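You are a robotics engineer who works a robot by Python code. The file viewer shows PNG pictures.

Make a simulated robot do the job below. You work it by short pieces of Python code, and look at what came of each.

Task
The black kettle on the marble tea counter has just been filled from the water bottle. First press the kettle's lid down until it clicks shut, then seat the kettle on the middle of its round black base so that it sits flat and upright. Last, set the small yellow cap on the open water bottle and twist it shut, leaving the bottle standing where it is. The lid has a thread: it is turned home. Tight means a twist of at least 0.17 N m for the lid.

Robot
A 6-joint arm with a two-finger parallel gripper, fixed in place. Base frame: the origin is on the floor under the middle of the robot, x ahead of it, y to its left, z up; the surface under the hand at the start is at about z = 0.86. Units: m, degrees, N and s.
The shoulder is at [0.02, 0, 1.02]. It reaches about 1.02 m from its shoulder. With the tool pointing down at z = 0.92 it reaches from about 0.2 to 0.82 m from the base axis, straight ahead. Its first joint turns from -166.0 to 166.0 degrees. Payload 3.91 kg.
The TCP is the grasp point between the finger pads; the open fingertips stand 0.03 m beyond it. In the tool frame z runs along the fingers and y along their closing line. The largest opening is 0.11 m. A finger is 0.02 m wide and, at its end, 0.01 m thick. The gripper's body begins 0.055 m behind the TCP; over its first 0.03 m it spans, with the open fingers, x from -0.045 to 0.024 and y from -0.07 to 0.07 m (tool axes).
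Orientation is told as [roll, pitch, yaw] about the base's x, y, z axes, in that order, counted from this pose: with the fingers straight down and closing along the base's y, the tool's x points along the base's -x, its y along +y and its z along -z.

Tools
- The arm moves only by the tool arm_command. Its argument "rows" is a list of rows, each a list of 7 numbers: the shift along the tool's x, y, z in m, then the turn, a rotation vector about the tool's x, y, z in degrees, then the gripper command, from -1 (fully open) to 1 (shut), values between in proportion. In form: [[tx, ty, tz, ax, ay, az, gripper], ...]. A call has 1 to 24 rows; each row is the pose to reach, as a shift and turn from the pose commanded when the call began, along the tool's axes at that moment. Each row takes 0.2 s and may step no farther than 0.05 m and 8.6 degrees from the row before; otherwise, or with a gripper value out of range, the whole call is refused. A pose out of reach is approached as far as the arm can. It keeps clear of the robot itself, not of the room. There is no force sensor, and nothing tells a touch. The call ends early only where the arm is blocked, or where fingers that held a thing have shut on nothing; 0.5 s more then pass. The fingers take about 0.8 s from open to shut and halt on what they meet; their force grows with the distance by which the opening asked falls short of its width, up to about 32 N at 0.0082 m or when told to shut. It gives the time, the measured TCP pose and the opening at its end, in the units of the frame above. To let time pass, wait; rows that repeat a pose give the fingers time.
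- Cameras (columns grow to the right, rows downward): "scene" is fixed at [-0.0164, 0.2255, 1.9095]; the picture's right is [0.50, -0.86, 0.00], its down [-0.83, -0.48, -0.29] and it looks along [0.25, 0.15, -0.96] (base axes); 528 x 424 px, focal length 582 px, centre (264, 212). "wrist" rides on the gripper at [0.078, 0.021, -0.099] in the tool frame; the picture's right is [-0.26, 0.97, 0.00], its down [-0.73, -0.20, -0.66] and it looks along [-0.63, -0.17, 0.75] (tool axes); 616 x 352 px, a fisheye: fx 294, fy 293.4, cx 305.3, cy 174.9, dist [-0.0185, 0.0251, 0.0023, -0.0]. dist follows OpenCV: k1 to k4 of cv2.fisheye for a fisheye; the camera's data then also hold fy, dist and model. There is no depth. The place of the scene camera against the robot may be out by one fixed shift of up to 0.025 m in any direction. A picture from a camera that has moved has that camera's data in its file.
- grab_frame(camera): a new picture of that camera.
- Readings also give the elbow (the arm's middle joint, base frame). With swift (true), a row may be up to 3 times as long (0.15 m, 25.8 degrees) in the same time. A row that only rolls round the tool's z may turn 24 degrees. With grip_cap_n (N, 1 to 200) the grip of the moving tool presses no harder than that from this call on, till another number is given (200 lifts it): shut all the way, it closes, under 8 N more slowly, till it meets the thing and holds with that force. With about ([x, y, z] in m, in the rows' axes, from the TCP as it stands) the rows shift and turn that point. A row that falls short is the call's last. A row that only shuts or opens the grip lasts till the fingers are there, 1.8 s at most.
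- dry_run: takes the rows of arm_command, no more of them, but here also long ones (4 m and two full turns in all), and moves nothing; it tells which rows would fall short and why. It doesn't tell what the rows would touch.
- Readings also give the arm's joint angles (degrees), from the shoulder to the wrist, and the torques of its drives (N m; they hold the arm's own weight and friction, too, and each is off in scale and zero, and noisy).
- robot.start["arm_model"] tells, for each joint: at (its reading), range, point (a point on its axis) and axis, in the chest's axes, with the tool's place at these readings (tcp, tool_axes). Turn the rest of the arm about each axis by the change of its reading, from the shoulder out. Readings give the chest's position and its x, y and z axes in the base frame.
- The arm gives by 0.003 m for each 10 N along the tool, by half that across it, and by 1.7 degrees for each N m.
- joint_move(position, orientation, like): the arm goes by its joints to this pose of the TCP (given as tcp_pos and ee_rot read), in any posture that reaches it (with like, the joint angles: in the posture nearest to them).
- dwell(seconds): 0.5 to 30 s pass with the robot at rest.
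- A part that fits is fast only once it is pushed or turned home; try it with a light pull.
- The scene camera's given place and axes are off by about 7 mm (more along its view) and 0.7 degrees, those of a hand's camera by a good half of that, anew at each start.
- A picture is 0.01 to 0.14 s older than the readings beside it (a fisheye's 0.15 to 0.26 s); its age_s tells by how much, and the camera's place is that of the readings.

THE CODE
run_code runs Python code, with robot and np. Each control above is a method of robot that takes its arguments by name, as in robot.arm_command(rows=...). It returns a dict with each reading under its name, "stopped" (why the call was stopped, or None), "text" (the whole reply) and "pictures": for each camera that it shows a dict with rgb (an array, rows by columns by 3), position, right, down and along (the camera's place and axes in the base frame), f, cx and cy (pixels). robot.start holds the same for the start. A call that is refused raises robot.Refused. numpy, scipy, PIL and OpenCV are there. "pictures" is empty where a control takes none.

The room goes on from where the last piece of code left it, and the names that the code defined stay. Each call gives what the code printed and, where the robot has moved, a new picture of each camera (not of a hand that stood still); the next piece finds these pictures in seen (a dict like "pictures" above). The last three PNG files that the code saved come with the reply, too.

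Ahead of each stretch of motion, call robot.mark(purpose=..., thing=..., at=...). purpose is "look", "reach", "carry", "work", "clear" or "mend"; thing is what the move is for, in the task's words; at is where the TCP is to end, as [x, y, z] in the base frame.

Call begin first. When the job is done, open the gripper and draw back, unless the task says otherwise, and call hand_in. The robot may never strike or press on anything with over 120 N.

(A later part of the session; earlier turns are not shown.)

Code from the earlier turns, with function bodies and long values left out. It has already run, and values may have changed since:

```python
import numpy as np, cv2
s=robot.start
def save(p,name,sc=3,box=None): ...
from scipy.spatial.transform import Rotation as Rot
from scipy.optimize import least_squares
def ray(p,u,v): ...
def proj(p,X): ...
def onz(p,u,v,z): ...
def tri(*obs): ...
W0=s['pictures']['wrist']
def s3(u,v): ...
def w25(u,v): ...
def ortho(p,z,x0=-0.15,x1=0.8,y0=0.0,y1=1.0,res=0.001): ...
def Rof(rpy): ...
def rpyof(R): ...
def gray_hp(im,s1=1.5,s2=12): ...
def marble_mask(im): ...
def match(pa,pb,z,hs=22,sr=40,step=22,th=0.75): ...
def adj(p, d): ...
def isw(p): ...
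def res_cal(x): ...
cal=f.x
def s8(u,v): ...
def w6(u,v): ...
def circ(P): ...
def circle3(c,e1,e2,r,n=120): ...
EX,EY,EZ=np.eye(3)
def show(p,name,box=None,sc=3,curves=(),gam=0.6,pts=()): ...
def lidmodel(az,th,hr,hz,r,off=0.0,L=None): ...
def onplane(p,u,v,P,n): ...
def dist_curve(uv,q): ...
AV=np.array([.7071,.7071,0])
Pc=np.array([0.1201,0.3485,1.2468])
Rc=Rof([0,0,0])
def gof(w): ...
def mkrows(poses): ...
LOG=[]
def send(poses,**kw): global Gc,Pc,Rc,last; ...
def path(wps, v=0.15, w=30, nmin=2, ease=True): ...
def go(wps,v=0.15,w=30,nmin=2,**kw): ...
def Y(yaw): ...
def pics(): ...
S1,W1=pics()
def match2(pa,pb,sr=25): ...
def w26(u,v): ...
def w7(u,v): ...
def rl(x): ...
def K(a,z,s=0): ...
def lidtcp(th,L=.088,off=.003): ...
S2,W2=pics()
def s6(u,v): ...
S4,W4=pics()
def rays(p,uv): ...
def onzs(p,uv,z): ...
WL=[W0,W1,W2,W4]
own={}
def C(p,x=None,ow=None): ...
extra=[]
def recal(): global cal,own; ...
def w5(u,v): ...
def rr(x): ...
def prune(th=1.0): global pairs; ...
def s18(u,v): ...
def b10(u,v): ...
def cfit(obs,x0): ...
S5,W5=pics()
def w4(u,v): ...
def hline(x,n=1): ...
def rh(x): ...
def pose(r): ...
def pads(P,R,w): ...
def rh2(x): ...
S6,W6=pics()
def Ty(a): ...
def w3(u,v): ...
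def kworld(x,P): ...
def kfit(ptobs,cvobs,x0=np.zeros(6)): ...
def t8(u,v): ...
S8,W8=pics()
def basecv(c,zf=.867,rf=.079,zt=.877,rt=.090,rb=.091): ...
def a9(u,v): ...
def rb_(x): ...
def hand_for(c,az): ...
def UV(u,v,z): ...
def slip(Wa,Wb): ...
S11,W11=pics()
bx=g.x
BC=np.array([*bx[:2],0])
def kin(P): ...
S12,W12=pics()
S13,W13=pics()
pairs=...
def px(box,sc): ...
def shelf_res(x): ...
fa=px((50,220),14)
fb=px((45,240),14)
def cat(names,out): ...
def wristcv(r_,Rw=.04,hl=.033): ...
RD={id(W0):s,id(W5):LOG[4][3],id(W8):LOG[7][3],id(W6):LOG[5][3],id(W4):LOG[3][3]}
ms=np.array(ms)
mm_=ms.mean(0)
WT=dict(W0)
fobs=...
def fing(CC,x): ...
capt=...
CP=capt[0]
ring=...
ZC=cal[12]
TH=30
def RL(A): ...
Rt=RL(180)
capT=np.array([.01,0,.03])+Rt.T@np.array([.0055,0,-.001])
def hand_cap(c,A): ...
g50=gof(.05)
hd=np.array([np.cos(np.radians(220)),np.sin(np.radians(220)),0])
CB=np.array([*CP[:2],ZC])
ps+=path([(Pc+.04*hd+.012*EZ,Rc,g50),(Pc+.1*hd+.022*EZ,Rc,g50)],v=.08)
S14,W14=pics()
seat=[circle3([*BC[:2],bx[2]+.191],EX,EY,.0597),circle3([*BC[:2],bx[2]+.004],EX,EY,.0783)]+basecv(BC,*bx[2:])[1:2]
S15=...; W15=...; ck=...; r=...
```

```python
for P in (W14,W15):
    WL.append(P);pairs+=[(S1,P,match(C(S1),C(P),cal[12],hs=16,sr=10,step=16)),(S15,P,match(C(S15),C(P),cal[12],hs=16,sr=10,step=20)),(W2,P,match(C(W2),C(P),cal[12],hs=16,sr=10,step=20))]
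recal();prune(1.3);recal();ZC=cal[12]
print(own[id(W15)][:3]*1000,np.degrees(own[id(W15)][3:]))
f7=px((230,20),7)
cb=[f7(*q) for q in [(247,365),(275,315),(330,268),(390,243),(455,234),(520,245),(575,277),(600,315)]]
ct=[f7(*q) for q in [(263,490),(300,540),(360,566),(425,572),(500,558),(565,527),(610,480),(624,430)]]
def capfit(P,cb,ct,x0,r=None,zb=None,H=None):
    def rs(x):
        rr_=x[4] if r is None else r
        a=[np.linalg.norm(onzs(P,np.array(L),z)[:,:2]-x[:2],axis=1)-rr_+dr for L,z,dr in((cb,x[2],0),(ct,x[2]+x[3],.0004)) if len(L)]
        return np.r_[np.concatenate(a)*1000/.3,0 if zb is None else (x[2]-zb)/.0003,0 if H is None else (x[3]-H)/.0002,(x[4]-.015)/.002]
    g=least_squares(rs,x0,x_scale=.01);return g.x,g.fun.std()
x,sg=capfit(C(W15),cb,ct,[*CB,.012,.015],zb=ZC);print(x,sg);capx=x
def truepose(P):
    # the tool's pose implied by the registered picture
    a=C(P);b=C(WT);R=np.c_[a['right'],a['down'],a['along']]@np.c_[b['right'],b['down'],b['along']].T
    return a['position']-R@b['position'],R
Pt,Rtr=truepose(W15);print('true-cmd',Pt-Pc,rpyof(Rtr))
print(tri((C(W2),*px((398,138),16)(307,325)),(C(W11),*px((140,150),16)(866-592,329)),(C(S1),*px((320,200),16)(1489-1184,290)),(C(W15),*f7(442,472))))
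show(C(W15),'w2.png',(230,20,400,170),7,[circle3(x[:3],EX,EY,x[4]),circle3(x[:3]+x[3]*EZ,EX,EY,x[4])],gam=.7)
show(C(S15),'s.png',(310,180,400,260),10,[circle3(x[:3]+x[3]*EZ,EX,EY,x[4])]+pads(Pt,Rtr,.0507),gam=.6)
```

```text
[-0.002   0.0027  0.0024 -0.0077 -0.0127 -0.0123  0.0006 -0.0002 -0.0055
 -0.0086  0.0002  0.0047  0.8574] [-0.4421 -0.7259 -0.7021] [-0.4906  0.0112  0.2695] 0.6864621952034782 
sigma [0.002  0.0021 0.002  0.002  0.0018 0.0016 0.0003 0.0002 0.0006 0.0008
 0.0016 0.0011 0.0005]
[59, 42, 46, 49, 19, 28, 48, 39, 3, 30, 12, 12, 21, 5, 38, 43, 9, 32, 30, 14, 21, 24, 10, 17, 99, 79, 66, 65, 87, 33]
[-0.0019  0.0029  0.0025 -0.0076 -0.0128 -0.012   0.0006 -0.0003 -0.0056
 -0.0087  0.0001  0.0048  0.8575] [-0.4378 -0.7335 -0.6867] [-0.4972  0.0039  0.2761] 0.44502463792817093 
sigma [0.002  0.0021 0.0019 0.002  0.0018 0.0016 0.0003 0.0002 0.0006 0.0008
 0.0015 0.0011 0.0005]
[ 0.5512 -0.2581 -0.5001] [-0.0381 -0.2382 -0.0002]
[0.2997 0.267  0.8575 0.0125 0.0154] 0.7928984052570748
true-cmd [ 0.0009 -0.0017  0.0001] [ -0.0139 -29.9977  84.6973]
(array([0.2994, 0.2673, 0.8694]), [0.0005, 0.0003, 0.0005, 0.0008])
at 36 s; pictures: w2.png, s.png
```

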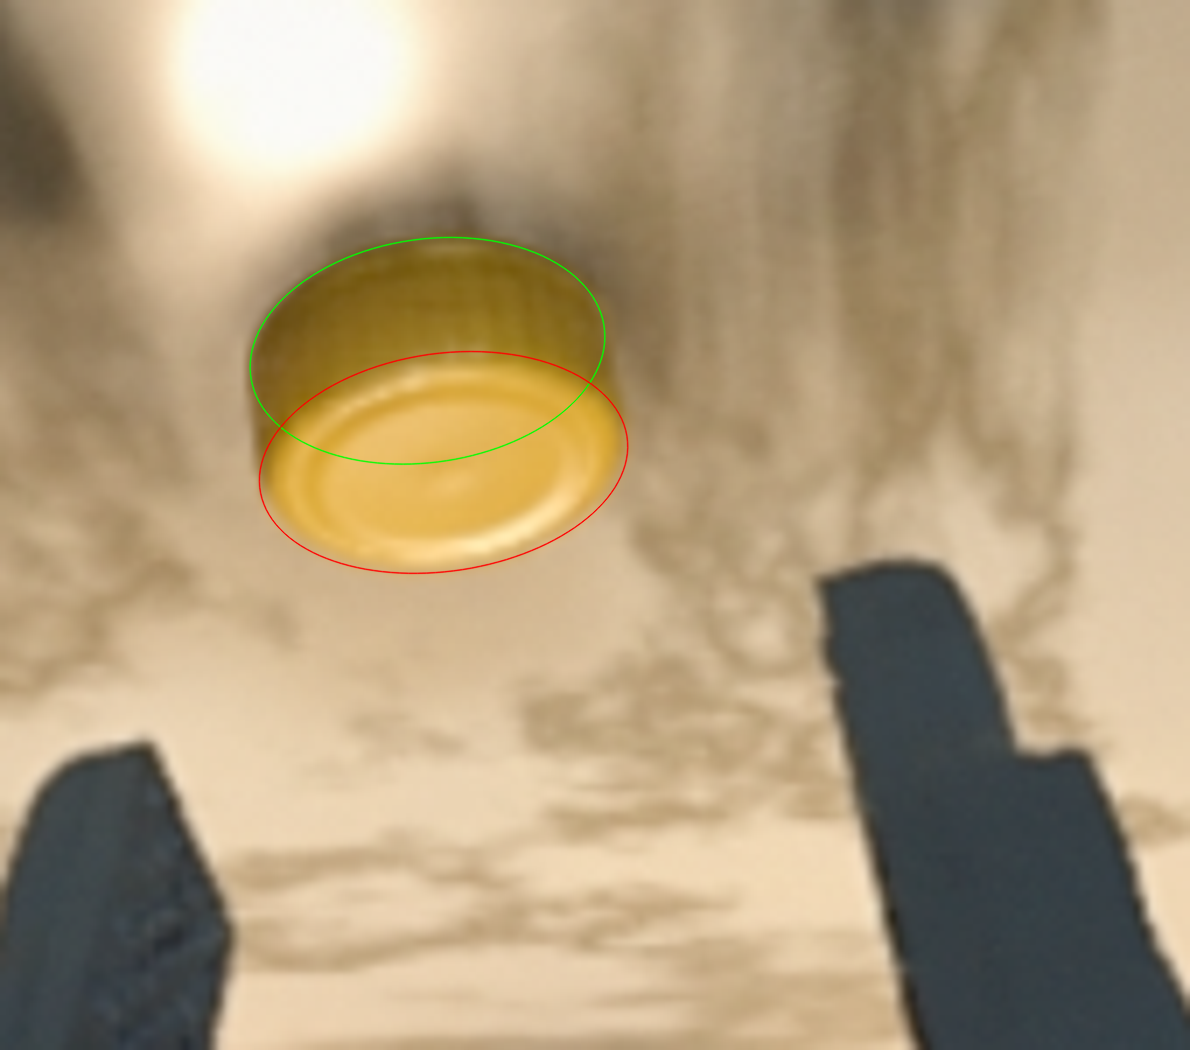

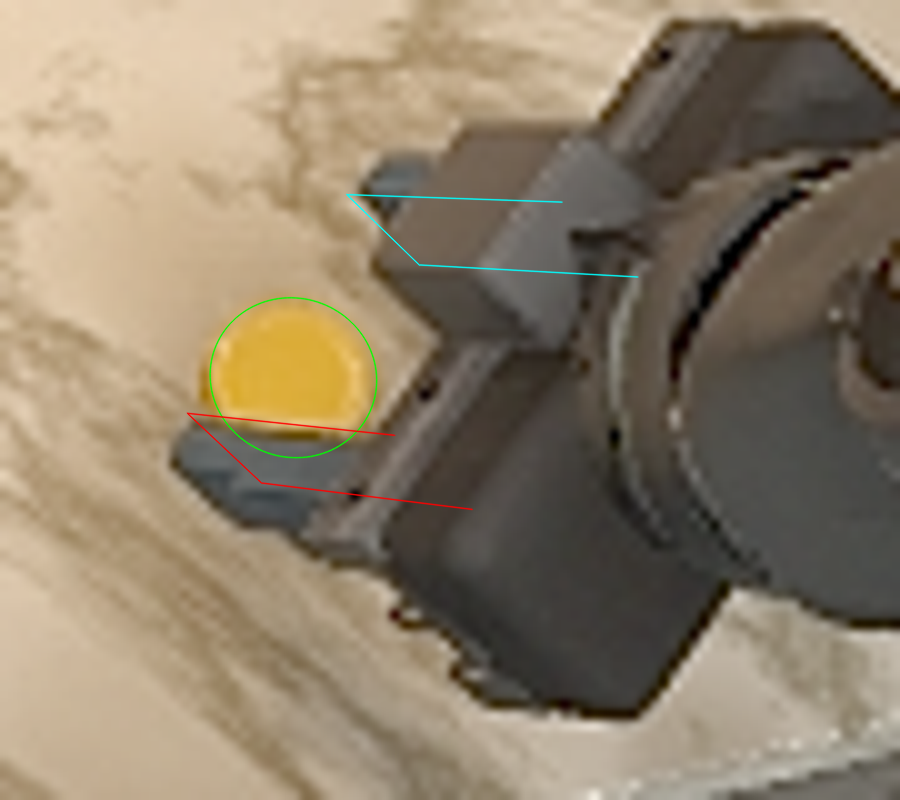

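```python
CB=capx[:3].copy();off=(Pt-Pc)*0.8
Pv,Rv=hand_cap(CB,265)
r=go([(Pv-off,Rv,gof(.042))],v=.04)
S16,W16=pics()
def inhand(P,cT=None):
    # a camera in a level frame tied to the hand
    cT=capT if cT is None else cT
    a=dict(C(WT));R=RL(180);a['position']=R@(a['position']-cT)
    for k in('right','down','along'): a[k]=R@a[k]
    a['rgb']=P['rgb'];return a
capcv=[circle3([0,0,0],EX,EY,.0154),circle3([0,0,.0125],EX,EY,.0154)]
show(inhand(W16),'w2.png',(230,70,390,190),8,capcv,gam=.7)
```

```text
t 37.9 stopped None cmd [0.2979 0.2565 0.8894] [  0. -30.  85.] | tcp [0.2974, 0.2556, 0.8903] [0.1, -30.1, 84.9] w 0.0416 
   q [-29.7, 20.9, 0.0, 127.0, 62.2, 27.8, -110.4] tq [0.15, -10.3, -0.43, -3.7, -0.09, -0.02, 0.04]
at 38 s; pictures: scene, wrist, w2.png
```

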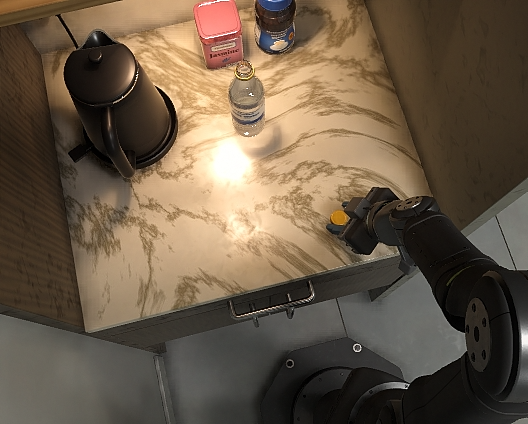

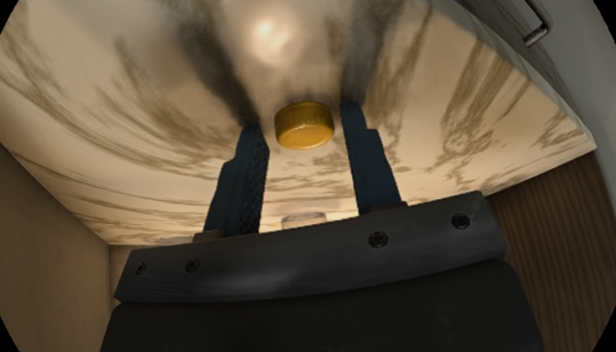

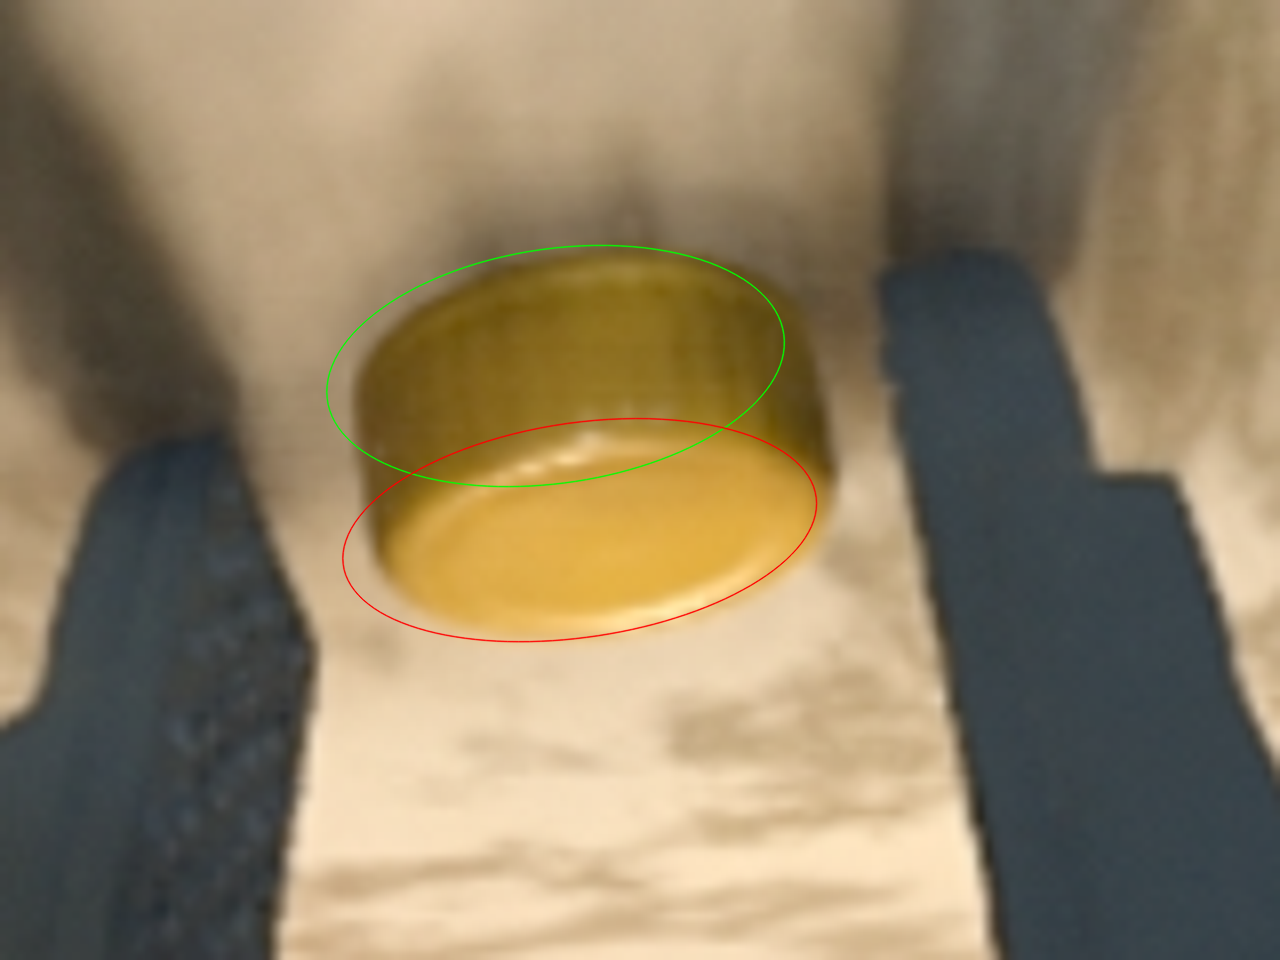

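```python
Pq=Pc+Rc@np.array([0,.0008,0])+.0003*EZ
r=send([(Pq,Rc,gof(.036)),(Pq,Rc,1.0)])
S17,W17=pics()
ring=tri((C(S1),*s3(734,214)),(C(W1),*w26(1393,233)),(C(W12),*fa(415,643)),(C(W13),*fb(1425-980,635)),(C(W4),591.8,192.5));print('ring',ring);NB=ring[0]
SH=least_squares(shelf_res,[.6,1.33]).x;print(SH)
show(inhand(W17),'w2.png',(230,70,390,190),8,capcv,gam=.7)
# arm clearance to the shelf
def armclear(P,R):
    w=P+R@[0,0,-.205];sh=np.array([.0204,.0009,1.0202]);d=w-sh;L=np.linalg.norm(d);rad=np.hypot(*d[:2]);er=np.array([d[0],d[1],0])/rad
    a=np.arctan2(d[2],rad)+np.arccos((.421**2+L*L-.401**2)/(2*.421*L));el=sh+.421*(np.cos(a)*er+np.sin(a)*EZ)
    f=(el-w)/.401;ax=np.cross(EZ,er);f=Rot.from_rotvec(-ax*np.radians(4.3)).apply(f)
    t=np.linspace(0,.25,40);pts=w+np.outer(t,f);rr_=np.interp(t,[0,.04,.25],[.038,.041,.045]);out=1
    for sg in(-1,0,1):
        q=pts+sg*.02*ax;dv=np.maximum(SH[0]-q@AV,0);dz=np.maximum(SH[1]-q[:,2],0);out=min(out,(np.hypot(dv,dz)-rr_).min())
    return round(out,4),round(float(np.degrees(np.arcsin(f[2]))),1)
for zb in (1.08,1.065,1.06):
    print(zb,[(A,armclear(*hand_cap([*NB[:2],zb],A))) for A in (330,315,300,290,280,150,135,120,105)])
```

```text
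t 38.9 stopped None cmd [0.2971 0.2566 0.8897] [  0. -30.  85.] | tcp [0.2962, 0.2568, 0.8913] [0.1, -30.1, 84.9] w 0.0304 
   q [-29.8, 20.9, 0.0, 127.1, 62.3, 27.7, -110.5] tq [-0.72, -11.64, -0.57, -4.86, 0.23, 0.27, -0.02]
ring (array([0.3811, 0.5134, 1.0571]), [0.0008, 0.0012, 0.0004, 0.0004, 0.0002])
[0.5998 1.3303]
1.08 [(330, (np.float64(-0.0068), 5.5)), (315, (np.float64(-0.0052), 8.1)), (300, (np.float64(0.0006), 10.3)), (290, (np.float64(0.0056), 11.6)), (280, (np.float64(0.014), 12.6)), (150, (np.float64(-0.0004), 7.3)), (135, (np.float64(-0.0038), 4.6)), (120, (np.float64(-0.003), 1.7)), (105, (np.float64(0.0007), -1.3))]
1.065 [(330, (np.float64(0.0057), 7.4)), (315, (np.float64(0.0082), 10.0)), (300, (np.float64(0.0145), 12.3)), (290, (np.float64(0.0199), 13.5)), (280, (np.float64(0.0265), 14.6)), (150, (np.float64(0.0135), 9.2)), (135, (np.float64(0.0094), 6.5)), (120, (np.float64(0.0094), 3.6)), (105, (np.float64(0.0124), 0.7))]
1.06 [(330, (np.float64(0.0099), 8.0)), (315, (np.float64(0.0125), 10.6)), (300, (np.float64(0.0191), 12.9)), (290, (np.float64(0.0245), 14.2)), (280, (np.float64(0.0308), 15.2)), (150, (np.float64(0.0181), 9.8)), (135, (np.float64(0.0138), 7.1)), (120, (np.float64(0.0135), 4.2)), (105, (np.float64(0.0162), 1.3))]
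at 39 s; pictures: scene, wrist, w2.png
```

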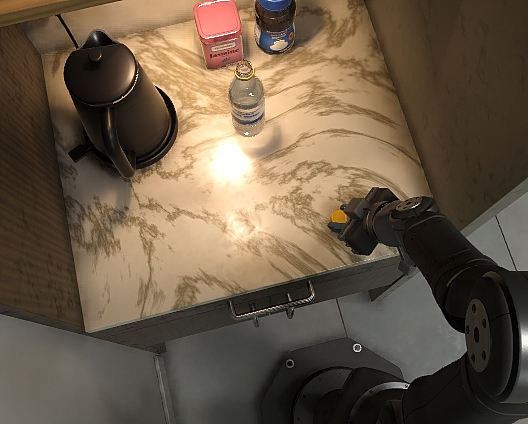

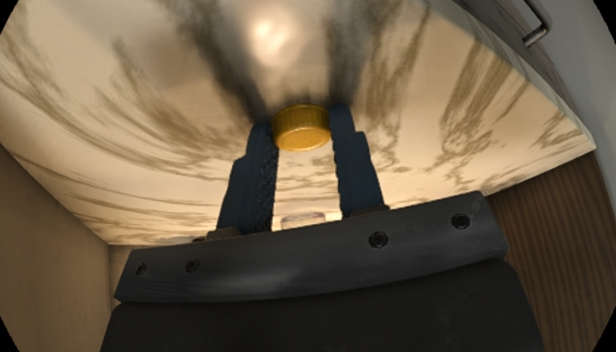

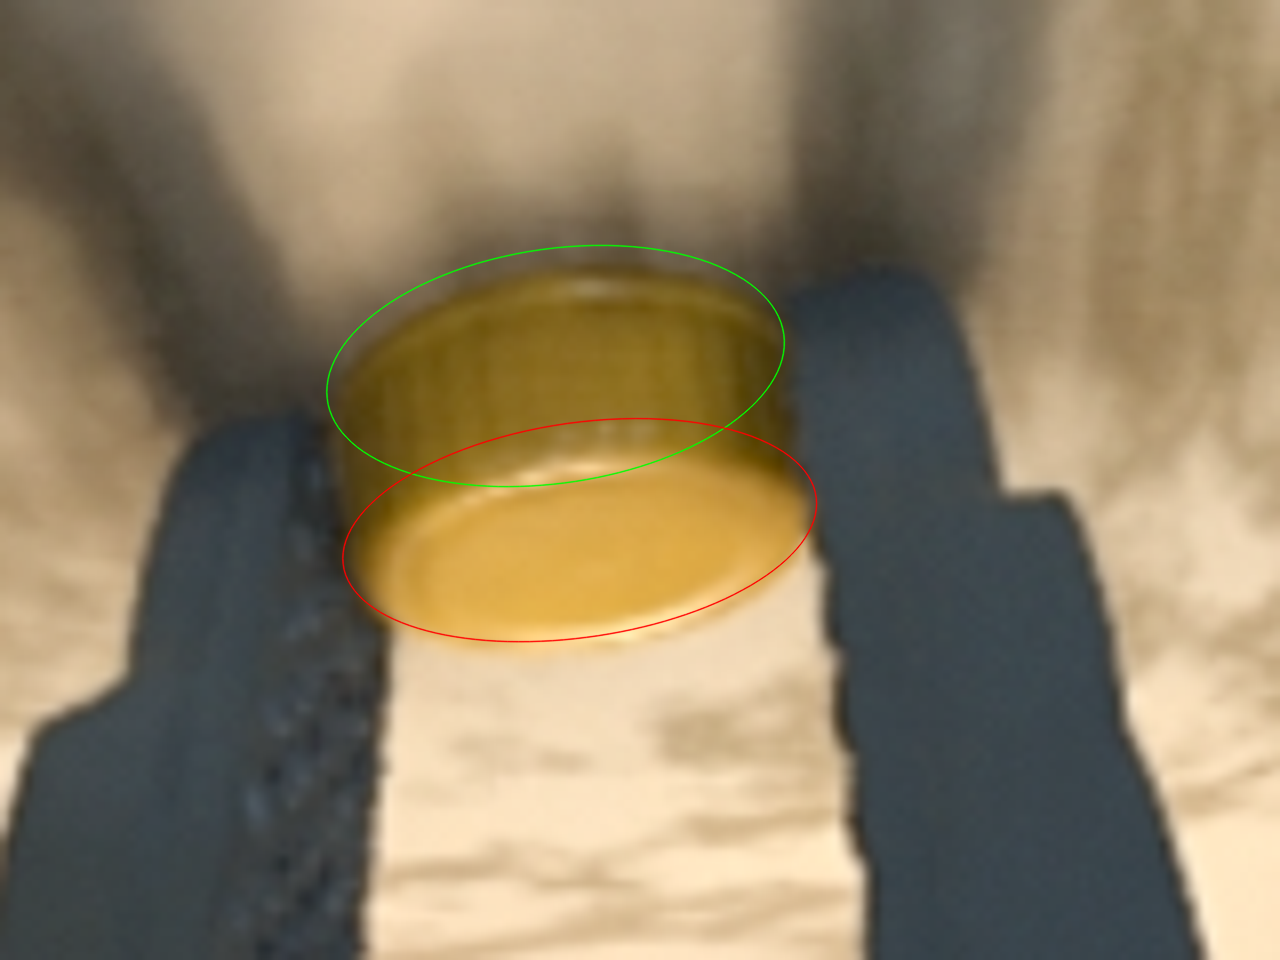

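```python
ZM=NB[2]+.0137
NC=np.array([*NB[:2],0])
wp=[(*hand_cap(CB+.03*EZ,265),1.0),(*hand_cap([.325,.345,1.02],272),1.0),(*hand_cap(NC+[-.018,-.055,1.081],279),1.0),(*hand_cap(NC+1.081*EZ,280),1.0)]
ps=path(wp,v=.13);print(len(ps),[armclear(P,R)[0] for P,R,_ in ps[-6:]])
d=robot.dry_run(rows=mkrows(ps))['text'];print(d)
if 'every row is in reach' in d:
    robot.mark(purpose="carry",thing="yellow cap",at=list(map(float,hand_cap(NC+1.063*EZ,280)[0])))
    r=send(ps);S18,W18=pics()
    nk=[circle3([*NB[:2],z],EX,EY,r_) for z,r_ in((NB[2]+.002,.016),(NB[2]-.002,.016),(ZM,.0125))]
    Pt,Rtr=truepose(W18);cc=Pt+Rtr@capT;print(cc)
    cv_=nk+[circle3(cc,EX,EY,.0154),circle3(cc+.0125*EZ,EX,EY,.0154)]
    show(C(W18),'w.png',(230,30,380,170),8,cv_,gam=.7);show(C(S18),'s.png',(212,32,282,102),15,cv_,gam=.7)
```

```text
17 [np.float64(0.0979), np.float64(0.0735), np.float64(0.052), np.float64(0.0327), np.float64(0.0189), np.float64(0.0133)]
every row is in reach
t 42.8 stopped None cmd [0.3832 0.5017 1.113 ] [  0. -30. 100.] | tcp [0.3834, 0.5008, 1.114] [0.0, -30.0, 99.7] w 0.0304 
   q [-46.4, 27.6, 0.0, 74.9, 27.2, 61.4, -63.1] tq [0.13, -20.48, -0.4, -10.61, 0.59, -0.36, -0.05]
[0.3831 0.5119 1.0797]
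at 43 s; pictures: scene, wrist, w.png, s.png
```

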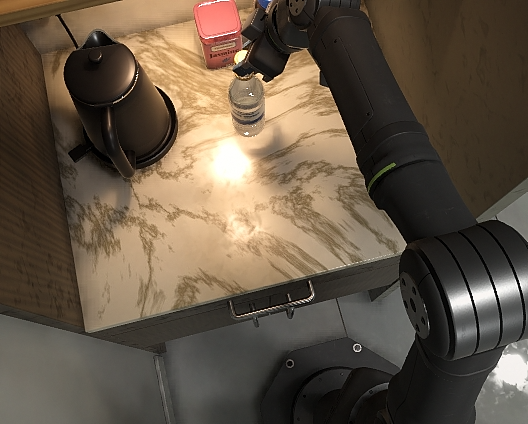

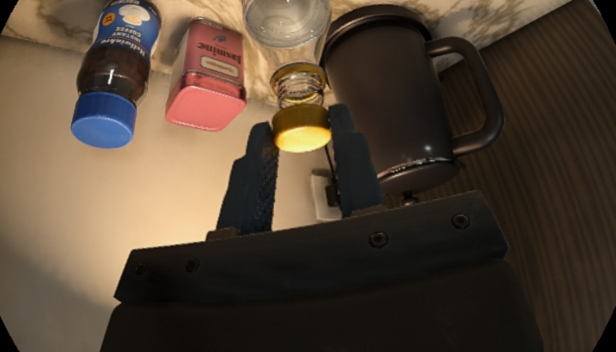

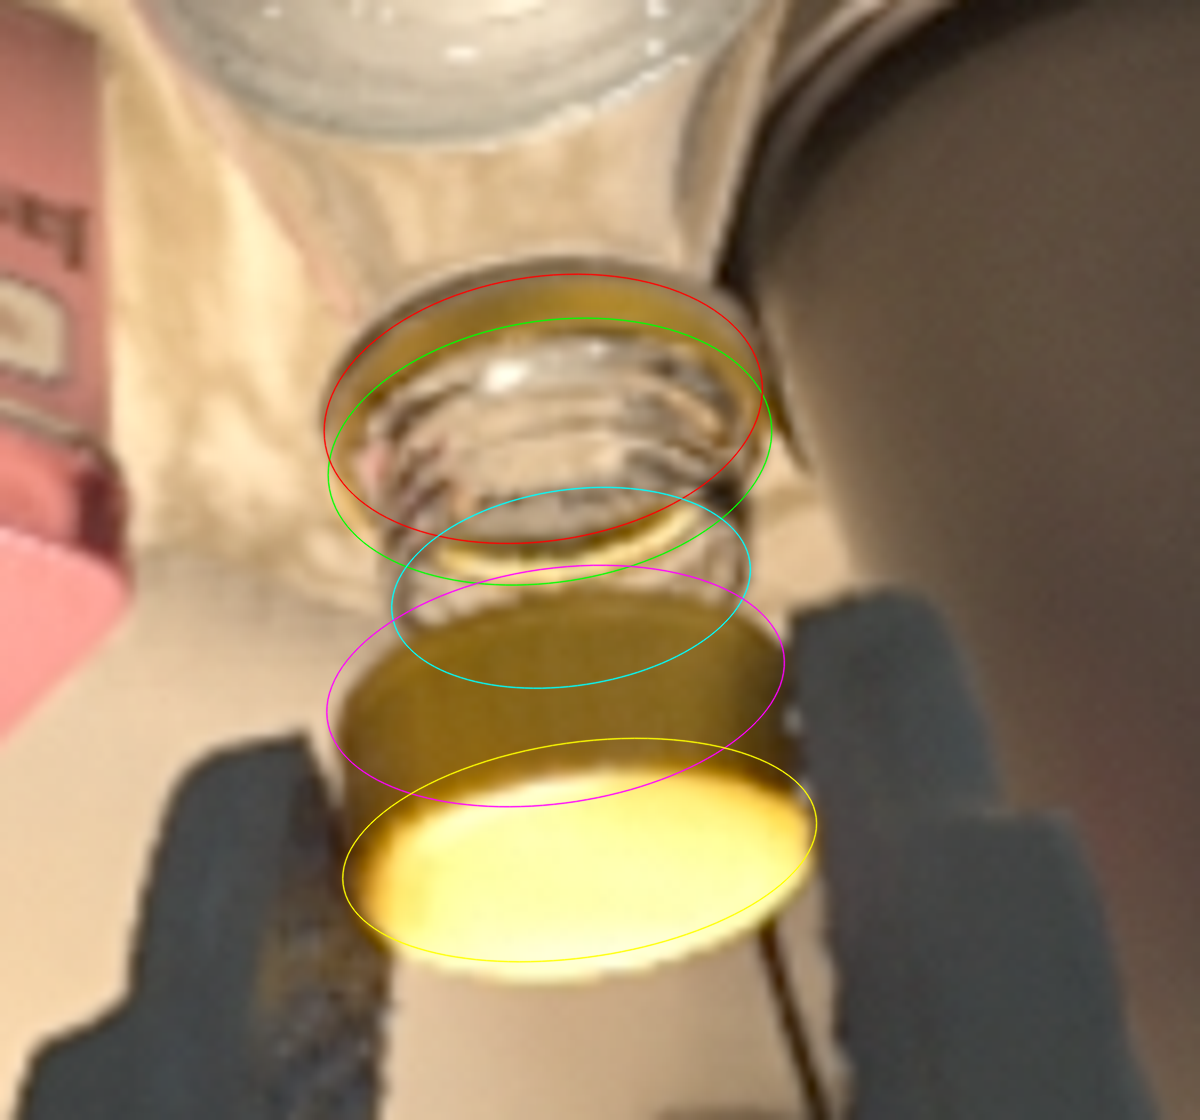

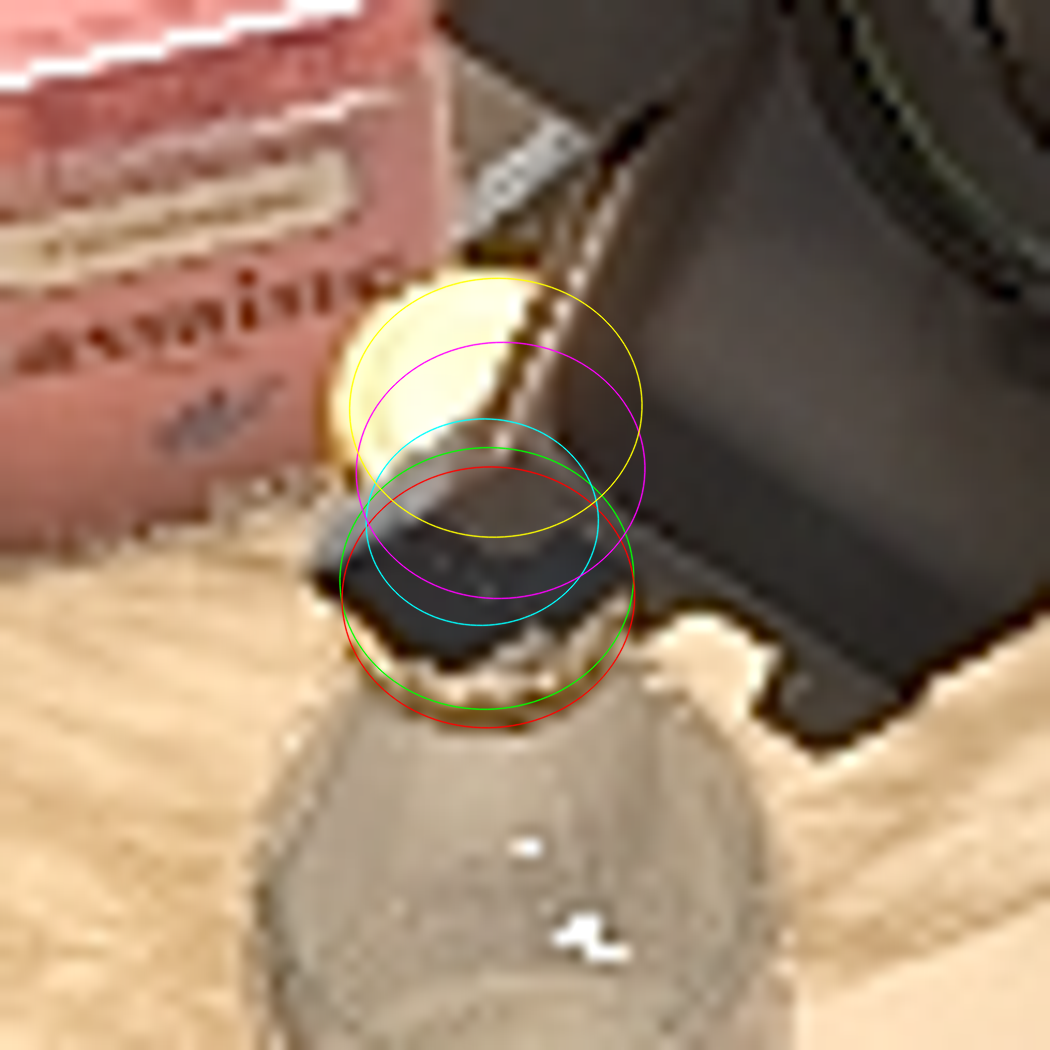

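```python
f8=px((230,30),8);f15=px((212,32),15);g8=px((230,70),8)
cb17=[g8(*q) for q in [(335,405),(370,355),(440,305),(520,276),(600,266),(680,274),(745,305),(783,350)]]
ct17=[g8(*q) for q in [(356,600),(400,636),(470,654),(550,654),(640,640),(720,612),(790,565),(813,520)]]
cb16=[g8(*q) for q in [(353,385),(390,333),(460,286),(540,257),(620,248),(700,256),(770,287),(805,330)]]
ct16=[g8(*q) for q in [(380,580),(425,614),(490,631),(570,633),(660,620),(745,592),(810,545),(835,495)]]
print('16',capfit(inhand(W16),cb16,ct16,[0,0,0,.0125,.0154],r=.0154))
print('17',capfit(inhand(W17),cb17,ct17,[0,0,0,.0125,.0154],r=.0154))
capTop=tri((C(W18),*f8(582,870)),(C(S18),*f15(483,400)));print('cap top',capTop)
show(C(S1),'a.png',(230,55,260,85),20,nk,gam=.8);show(C(S18),'b.png',(229,44,259,74),20,[circle3(capTop[0],EX,EY,.015)],gam=1)
show(C(S15),'c.png',(230,55,260,85),20,[],gam=1)
cat(['a.png','b.png','c.png'],'s.png')
rg=tri((C(W18),*f8(544,432)),(C(S1),*s3(734,214)));print('ring',rg,capTop[0]-rg[0])
show(C(W18),'w.png',(260,50,345,160),11,[circle3(capTop[0],EX,EY,.015),circle3(capTop[0]-.0125*EZ,EX,EY,.0154),circle3(rg[0]+.0018*EZ,EX,EY,.0154),circle3(rg[0]-.0018*EZ,EX,EY,.0154)],gam=.8)
```

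```text
16 (array([0.0011, 0.0015, 0.0001, 0.0119, 0.015 ]), np.float64(0.4958594333339721))
17 (array([ 0.0019, -0.0003,  0.0005,  0.0123,  0.015 ]), np.float64(0.9279394928043241))
cap top (array([0.3831, 0.5134, 1.0923]), [0.0, 0.0])
ring (array([0.3812, 0.5128, 1.0568]), [0.0001, 0.0001]) [0.002  0.0006 0.0355]
at 43 s; pictures: s.png, w.png
```

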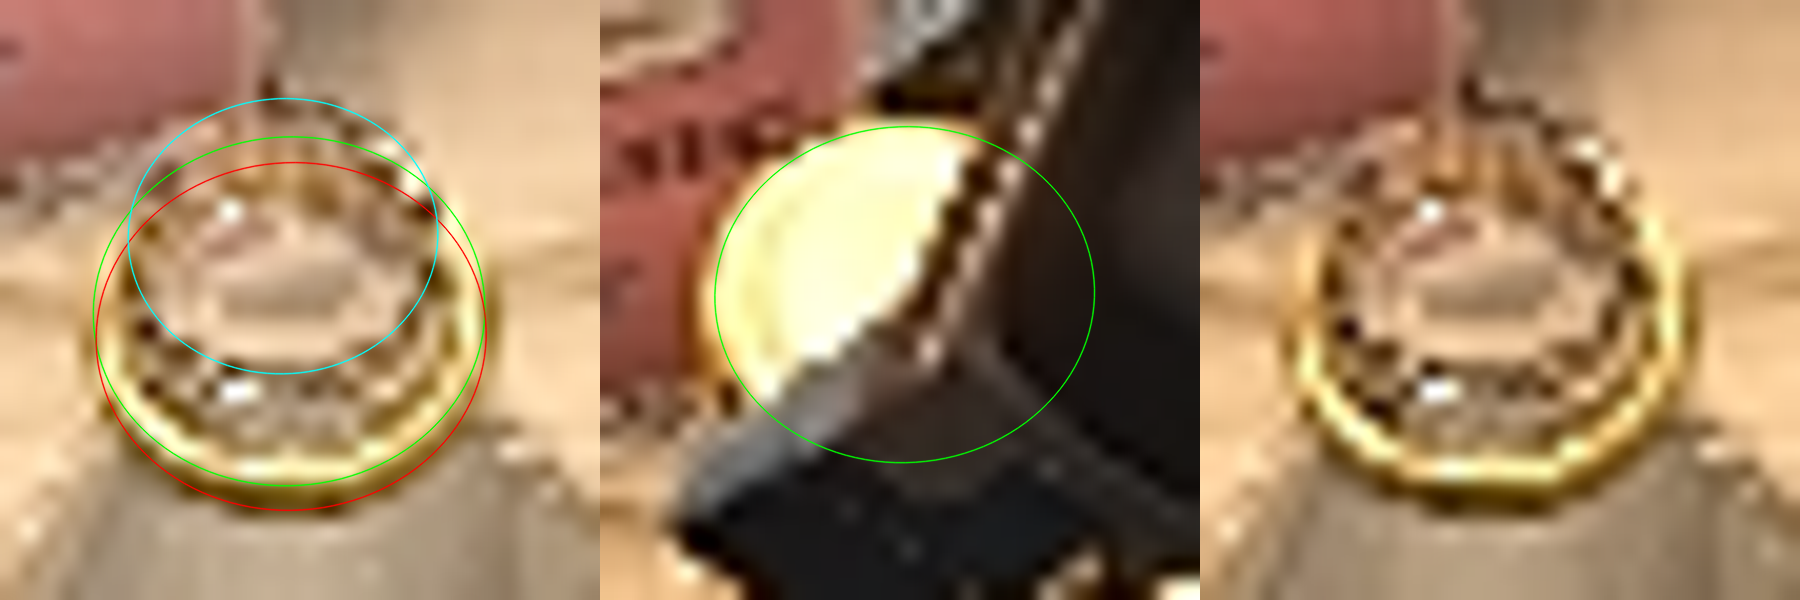

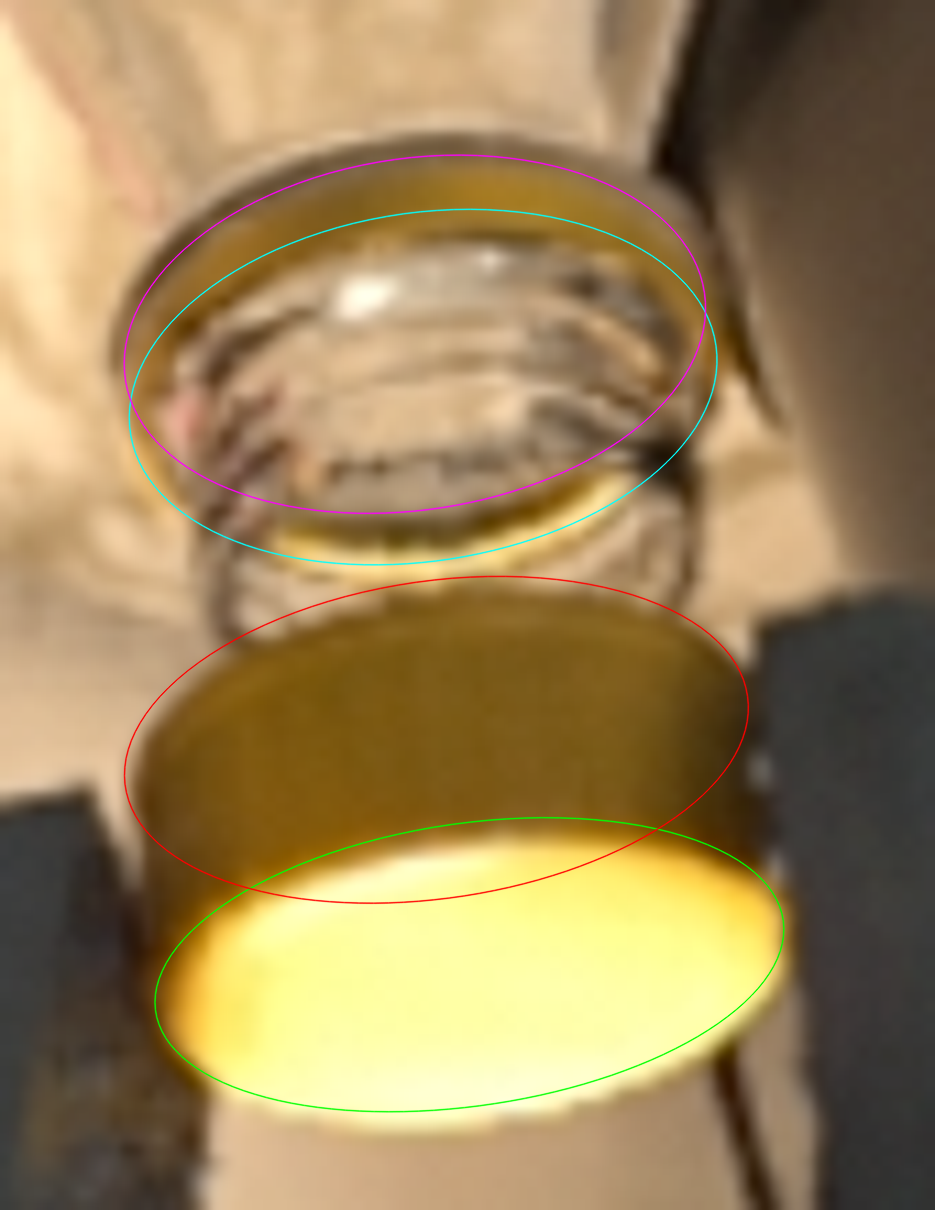

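```python
capT0=capT.copy();capT=capT0+RL(180).T@np.array([.0019,-.0001,.0004])
RG=rg[0].copy()
r=go([(Pc+np.array([-.002,-.0008,-.008]),Rc,1.0)],v=.02)
S19,W19=pics()
def neckview(W,S,name='w.png'):
    Pt,Rtr=truepose(W);cc=Pt+Rtr@capT;print('cap bottom by reading',cc,'by command',Pc+Rc@capT)
    dz=RG[2]-cc[2]
    cv_=[circle3([0,0,0],EX,EY,.015),circle3([0,0,.0123],EX,EY,.015),circle3([0,0,dz+.0018],EX,EY,.0154),circle3([0,0,dz-.0018],EX,EY,.0154)]
    show(inhand(W),'a.png',(255,60,350,165),10,cv_,gam=.8);show(C(S),'b.png',(215,40,285,145),10,[],gam=.8);cat(['a.png','b.png'],name)
neckview(W19,S19)
```

```text
t 44.2 stopped None cmd [0.3812 0.5009 1.105 ] [  0. -30. 100.] | tcp [0.3802, 0.5005, 1.1048] [0.0, -30.0, 99.7] w 0.0304 
   q [-46.6, 27.7, 0.0, 75.9, 27.5, 60.3, -63.6] tq [0.18, -20.08, -0.56, -10.63, 0.58, -0.34, -0.07]
cap bottom by reading [0.3807 0.5151 1.073 ] by command [0.3789 0.5145 1.0734]
at 44 s; pictures: scene, wrist, w.png
```

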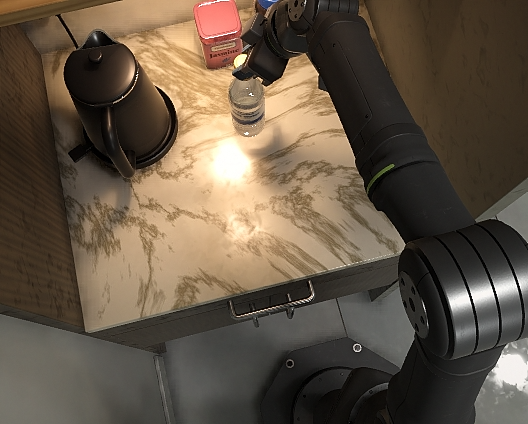

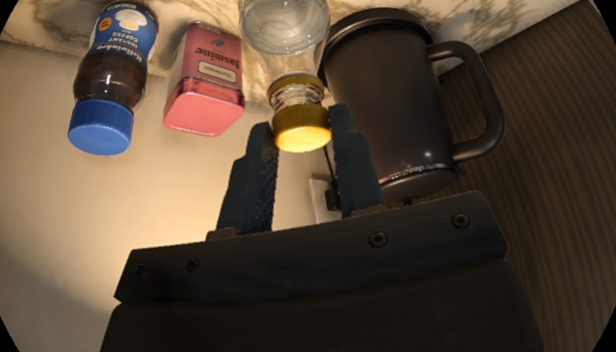

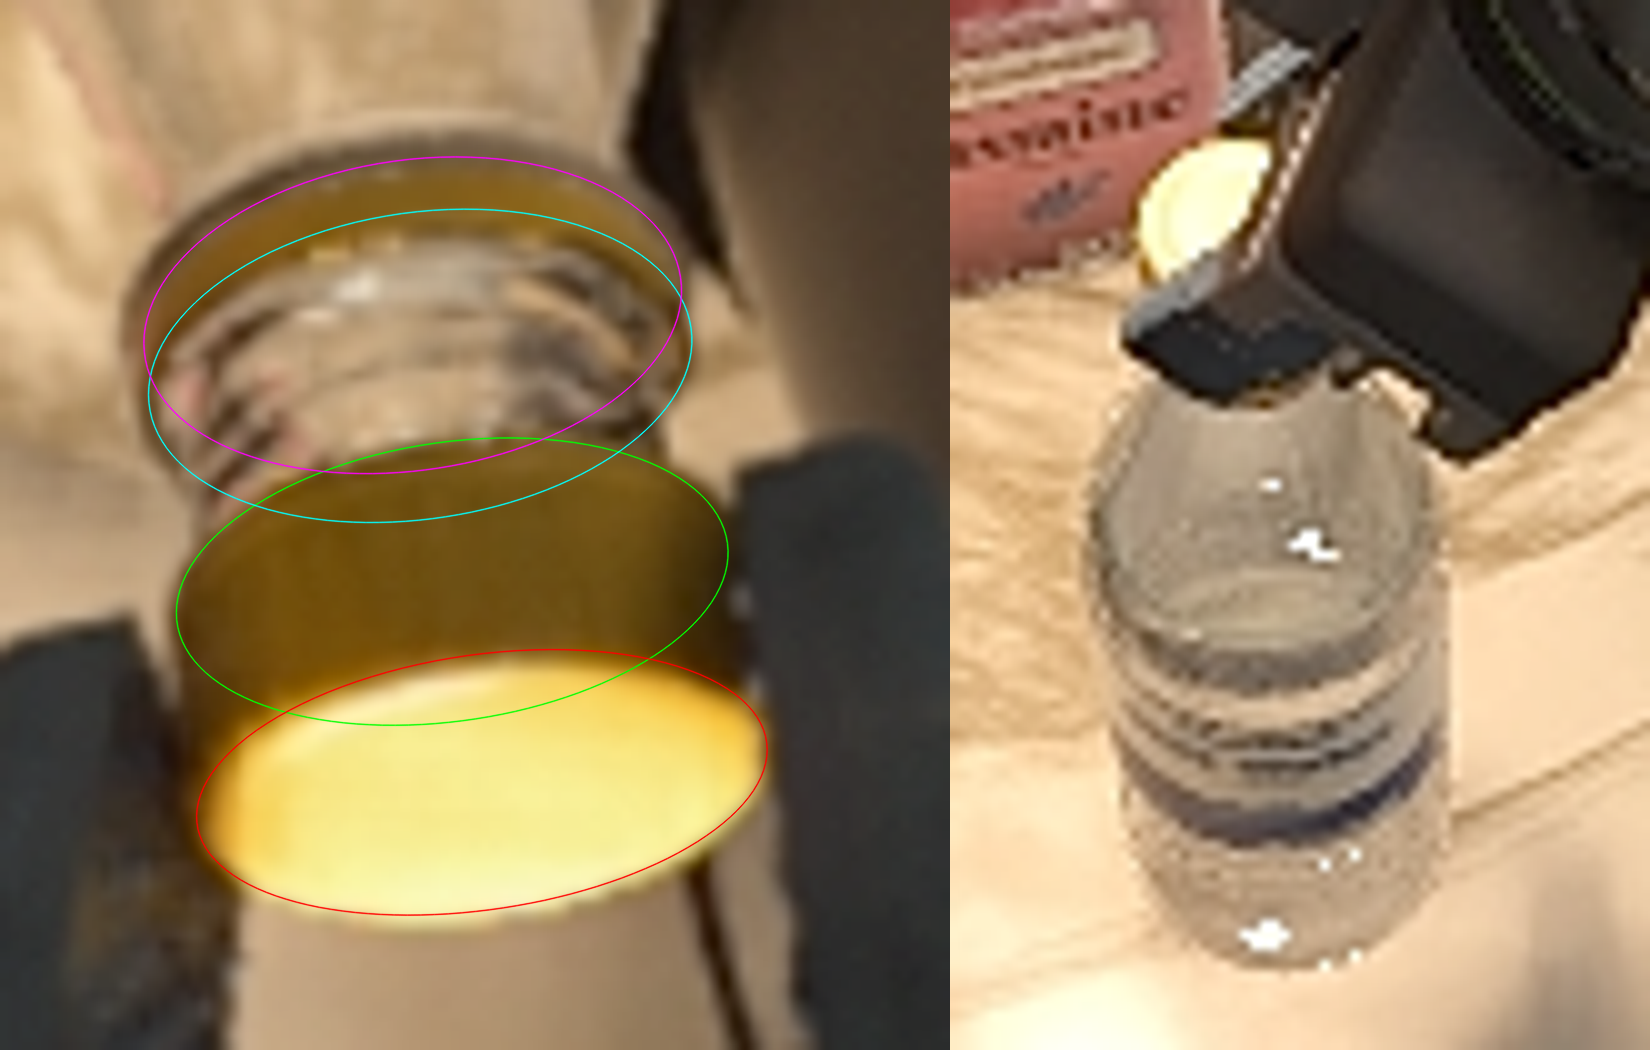

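```python
P0=Pc+np.array([.0005,-.0005,0])
r=go([(P0-.002*EZ,Rc,1.0),(P0-.0105*EZ,Rc,1.0)],v=.014)
S20,W20=pics();neckview(W20,S20)
```

```text
t 45.5 stopped None cmd [0.3817 0.5004 1.0945] [  0. -30. 100.] | tcp [0.3815, 0.4994, 1.0966] [-0.1, -30.2, 99.9] w 0.0304 
   q [-46.5, 28.0, 0.0, 76.7, 27.9, 59.3, -64.3] tq [0.25, -17.2, -0.47, -8.26, 0.19, -0.24, -0.03]
cap bottom by reading [0.3803 0.513  1.0646] by command [0.3794 0.514  1.0629]
at 46 s; pictures: scene, wrist, w.png
```

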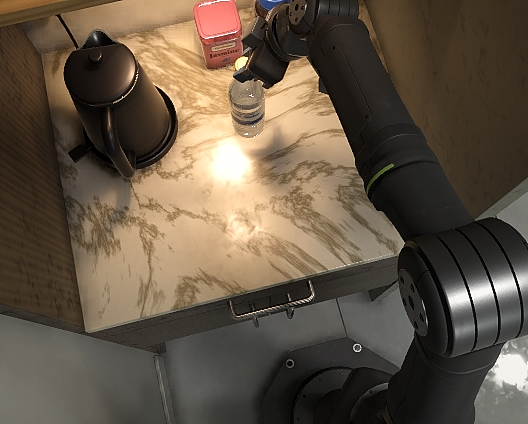

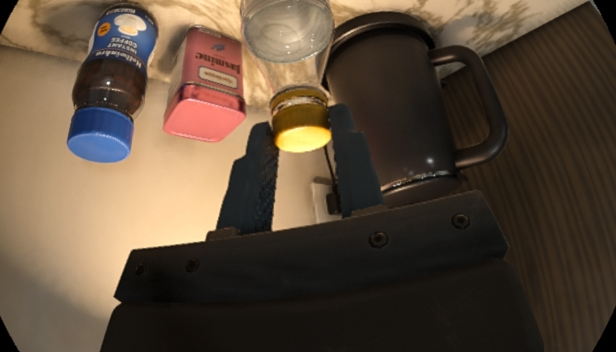

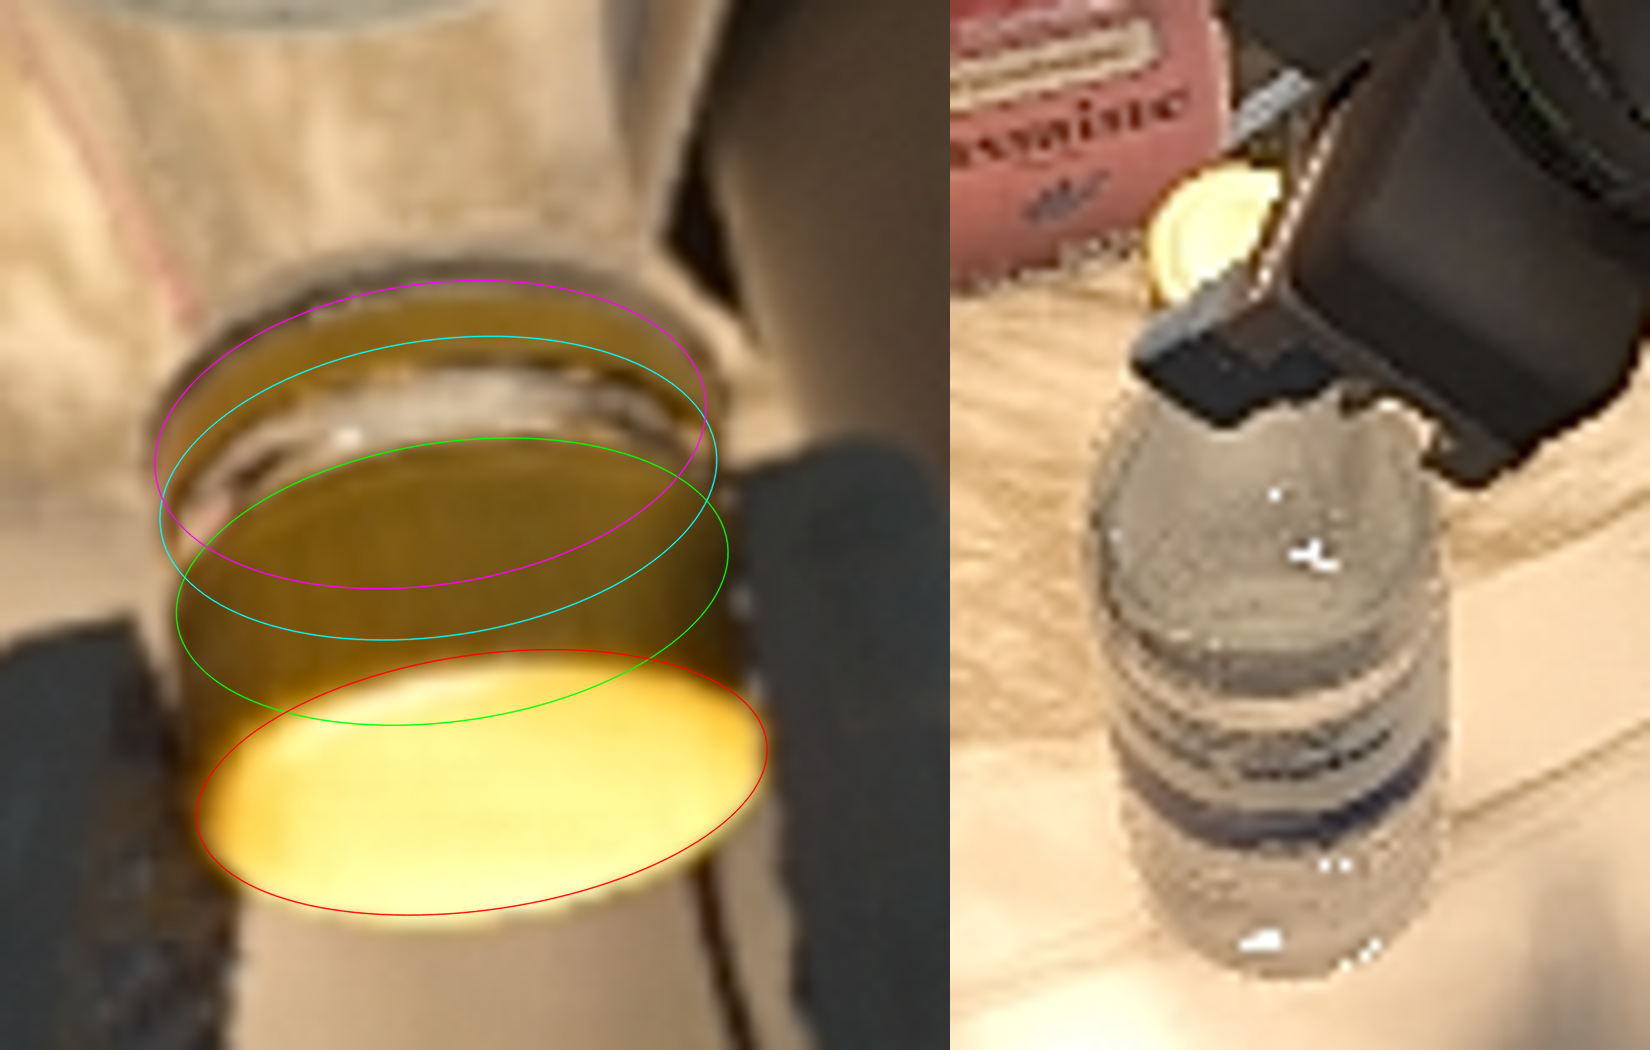

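```python
AX=Pc+Rc@capT;Acur=280.;print(AX)
def turn(A1,z1,xy=None,step=7.5,g=1.0,zfun=None):
    global AX,Acur
    end=AX.copy();end[2]=z1
    if xy is not None: end[:2]=xy
    n=int(np.ceil(abs(A1-Acur)/step))+2;wt=np.ones(n);wt[[0,-1]]=.35
    if n>=4: wt[[1,-2]]=.75
    ts=np.cumsum(wt)/wt.sum()
    ps=[(*hand_cap(AX+(end-AX)*t+(0 if zfun is None else zfun(t))*EZ,Acur+(A1-Acur)*t),g) for t in ts]
    print('rows',n,'shelf clearance',min(armclear(P,R)[0] for P,R,_ in ps))
    AX=end;Acur=A1
    return ps
robot.mark(purpose="work",thing="yellow cap",at=list(map(float,hand_cap(AX,130)[0])))
r=send(turn(250,AX[2]-.0003))
S21,W21=pics();neckview(W21,S21)
```

```text
[0.3794 0.514  1.0629]
rows 6 shelf clearance 0.0317
t 47.2 stopped None cmd [0.3746 0.5011 1.0942] [  0. -30.  70.] | tcp [0.3731, 0.5005, 1.097] [-0.4, -30.3, 70.3] w 0.0304 
   q [-51.8, 23.4, 0.0, 83.3, 12.6, 44.8, -25.0] tq [0.24, -14.4, -0.35, -7.96, 0.13, 0.17, -0.09]
cap bottom by reading [0.3809 0.5121 1.0644] by command [0.3794 0.514  1.0626]
at 47 s; pictures: scene, wrist, w.png
```

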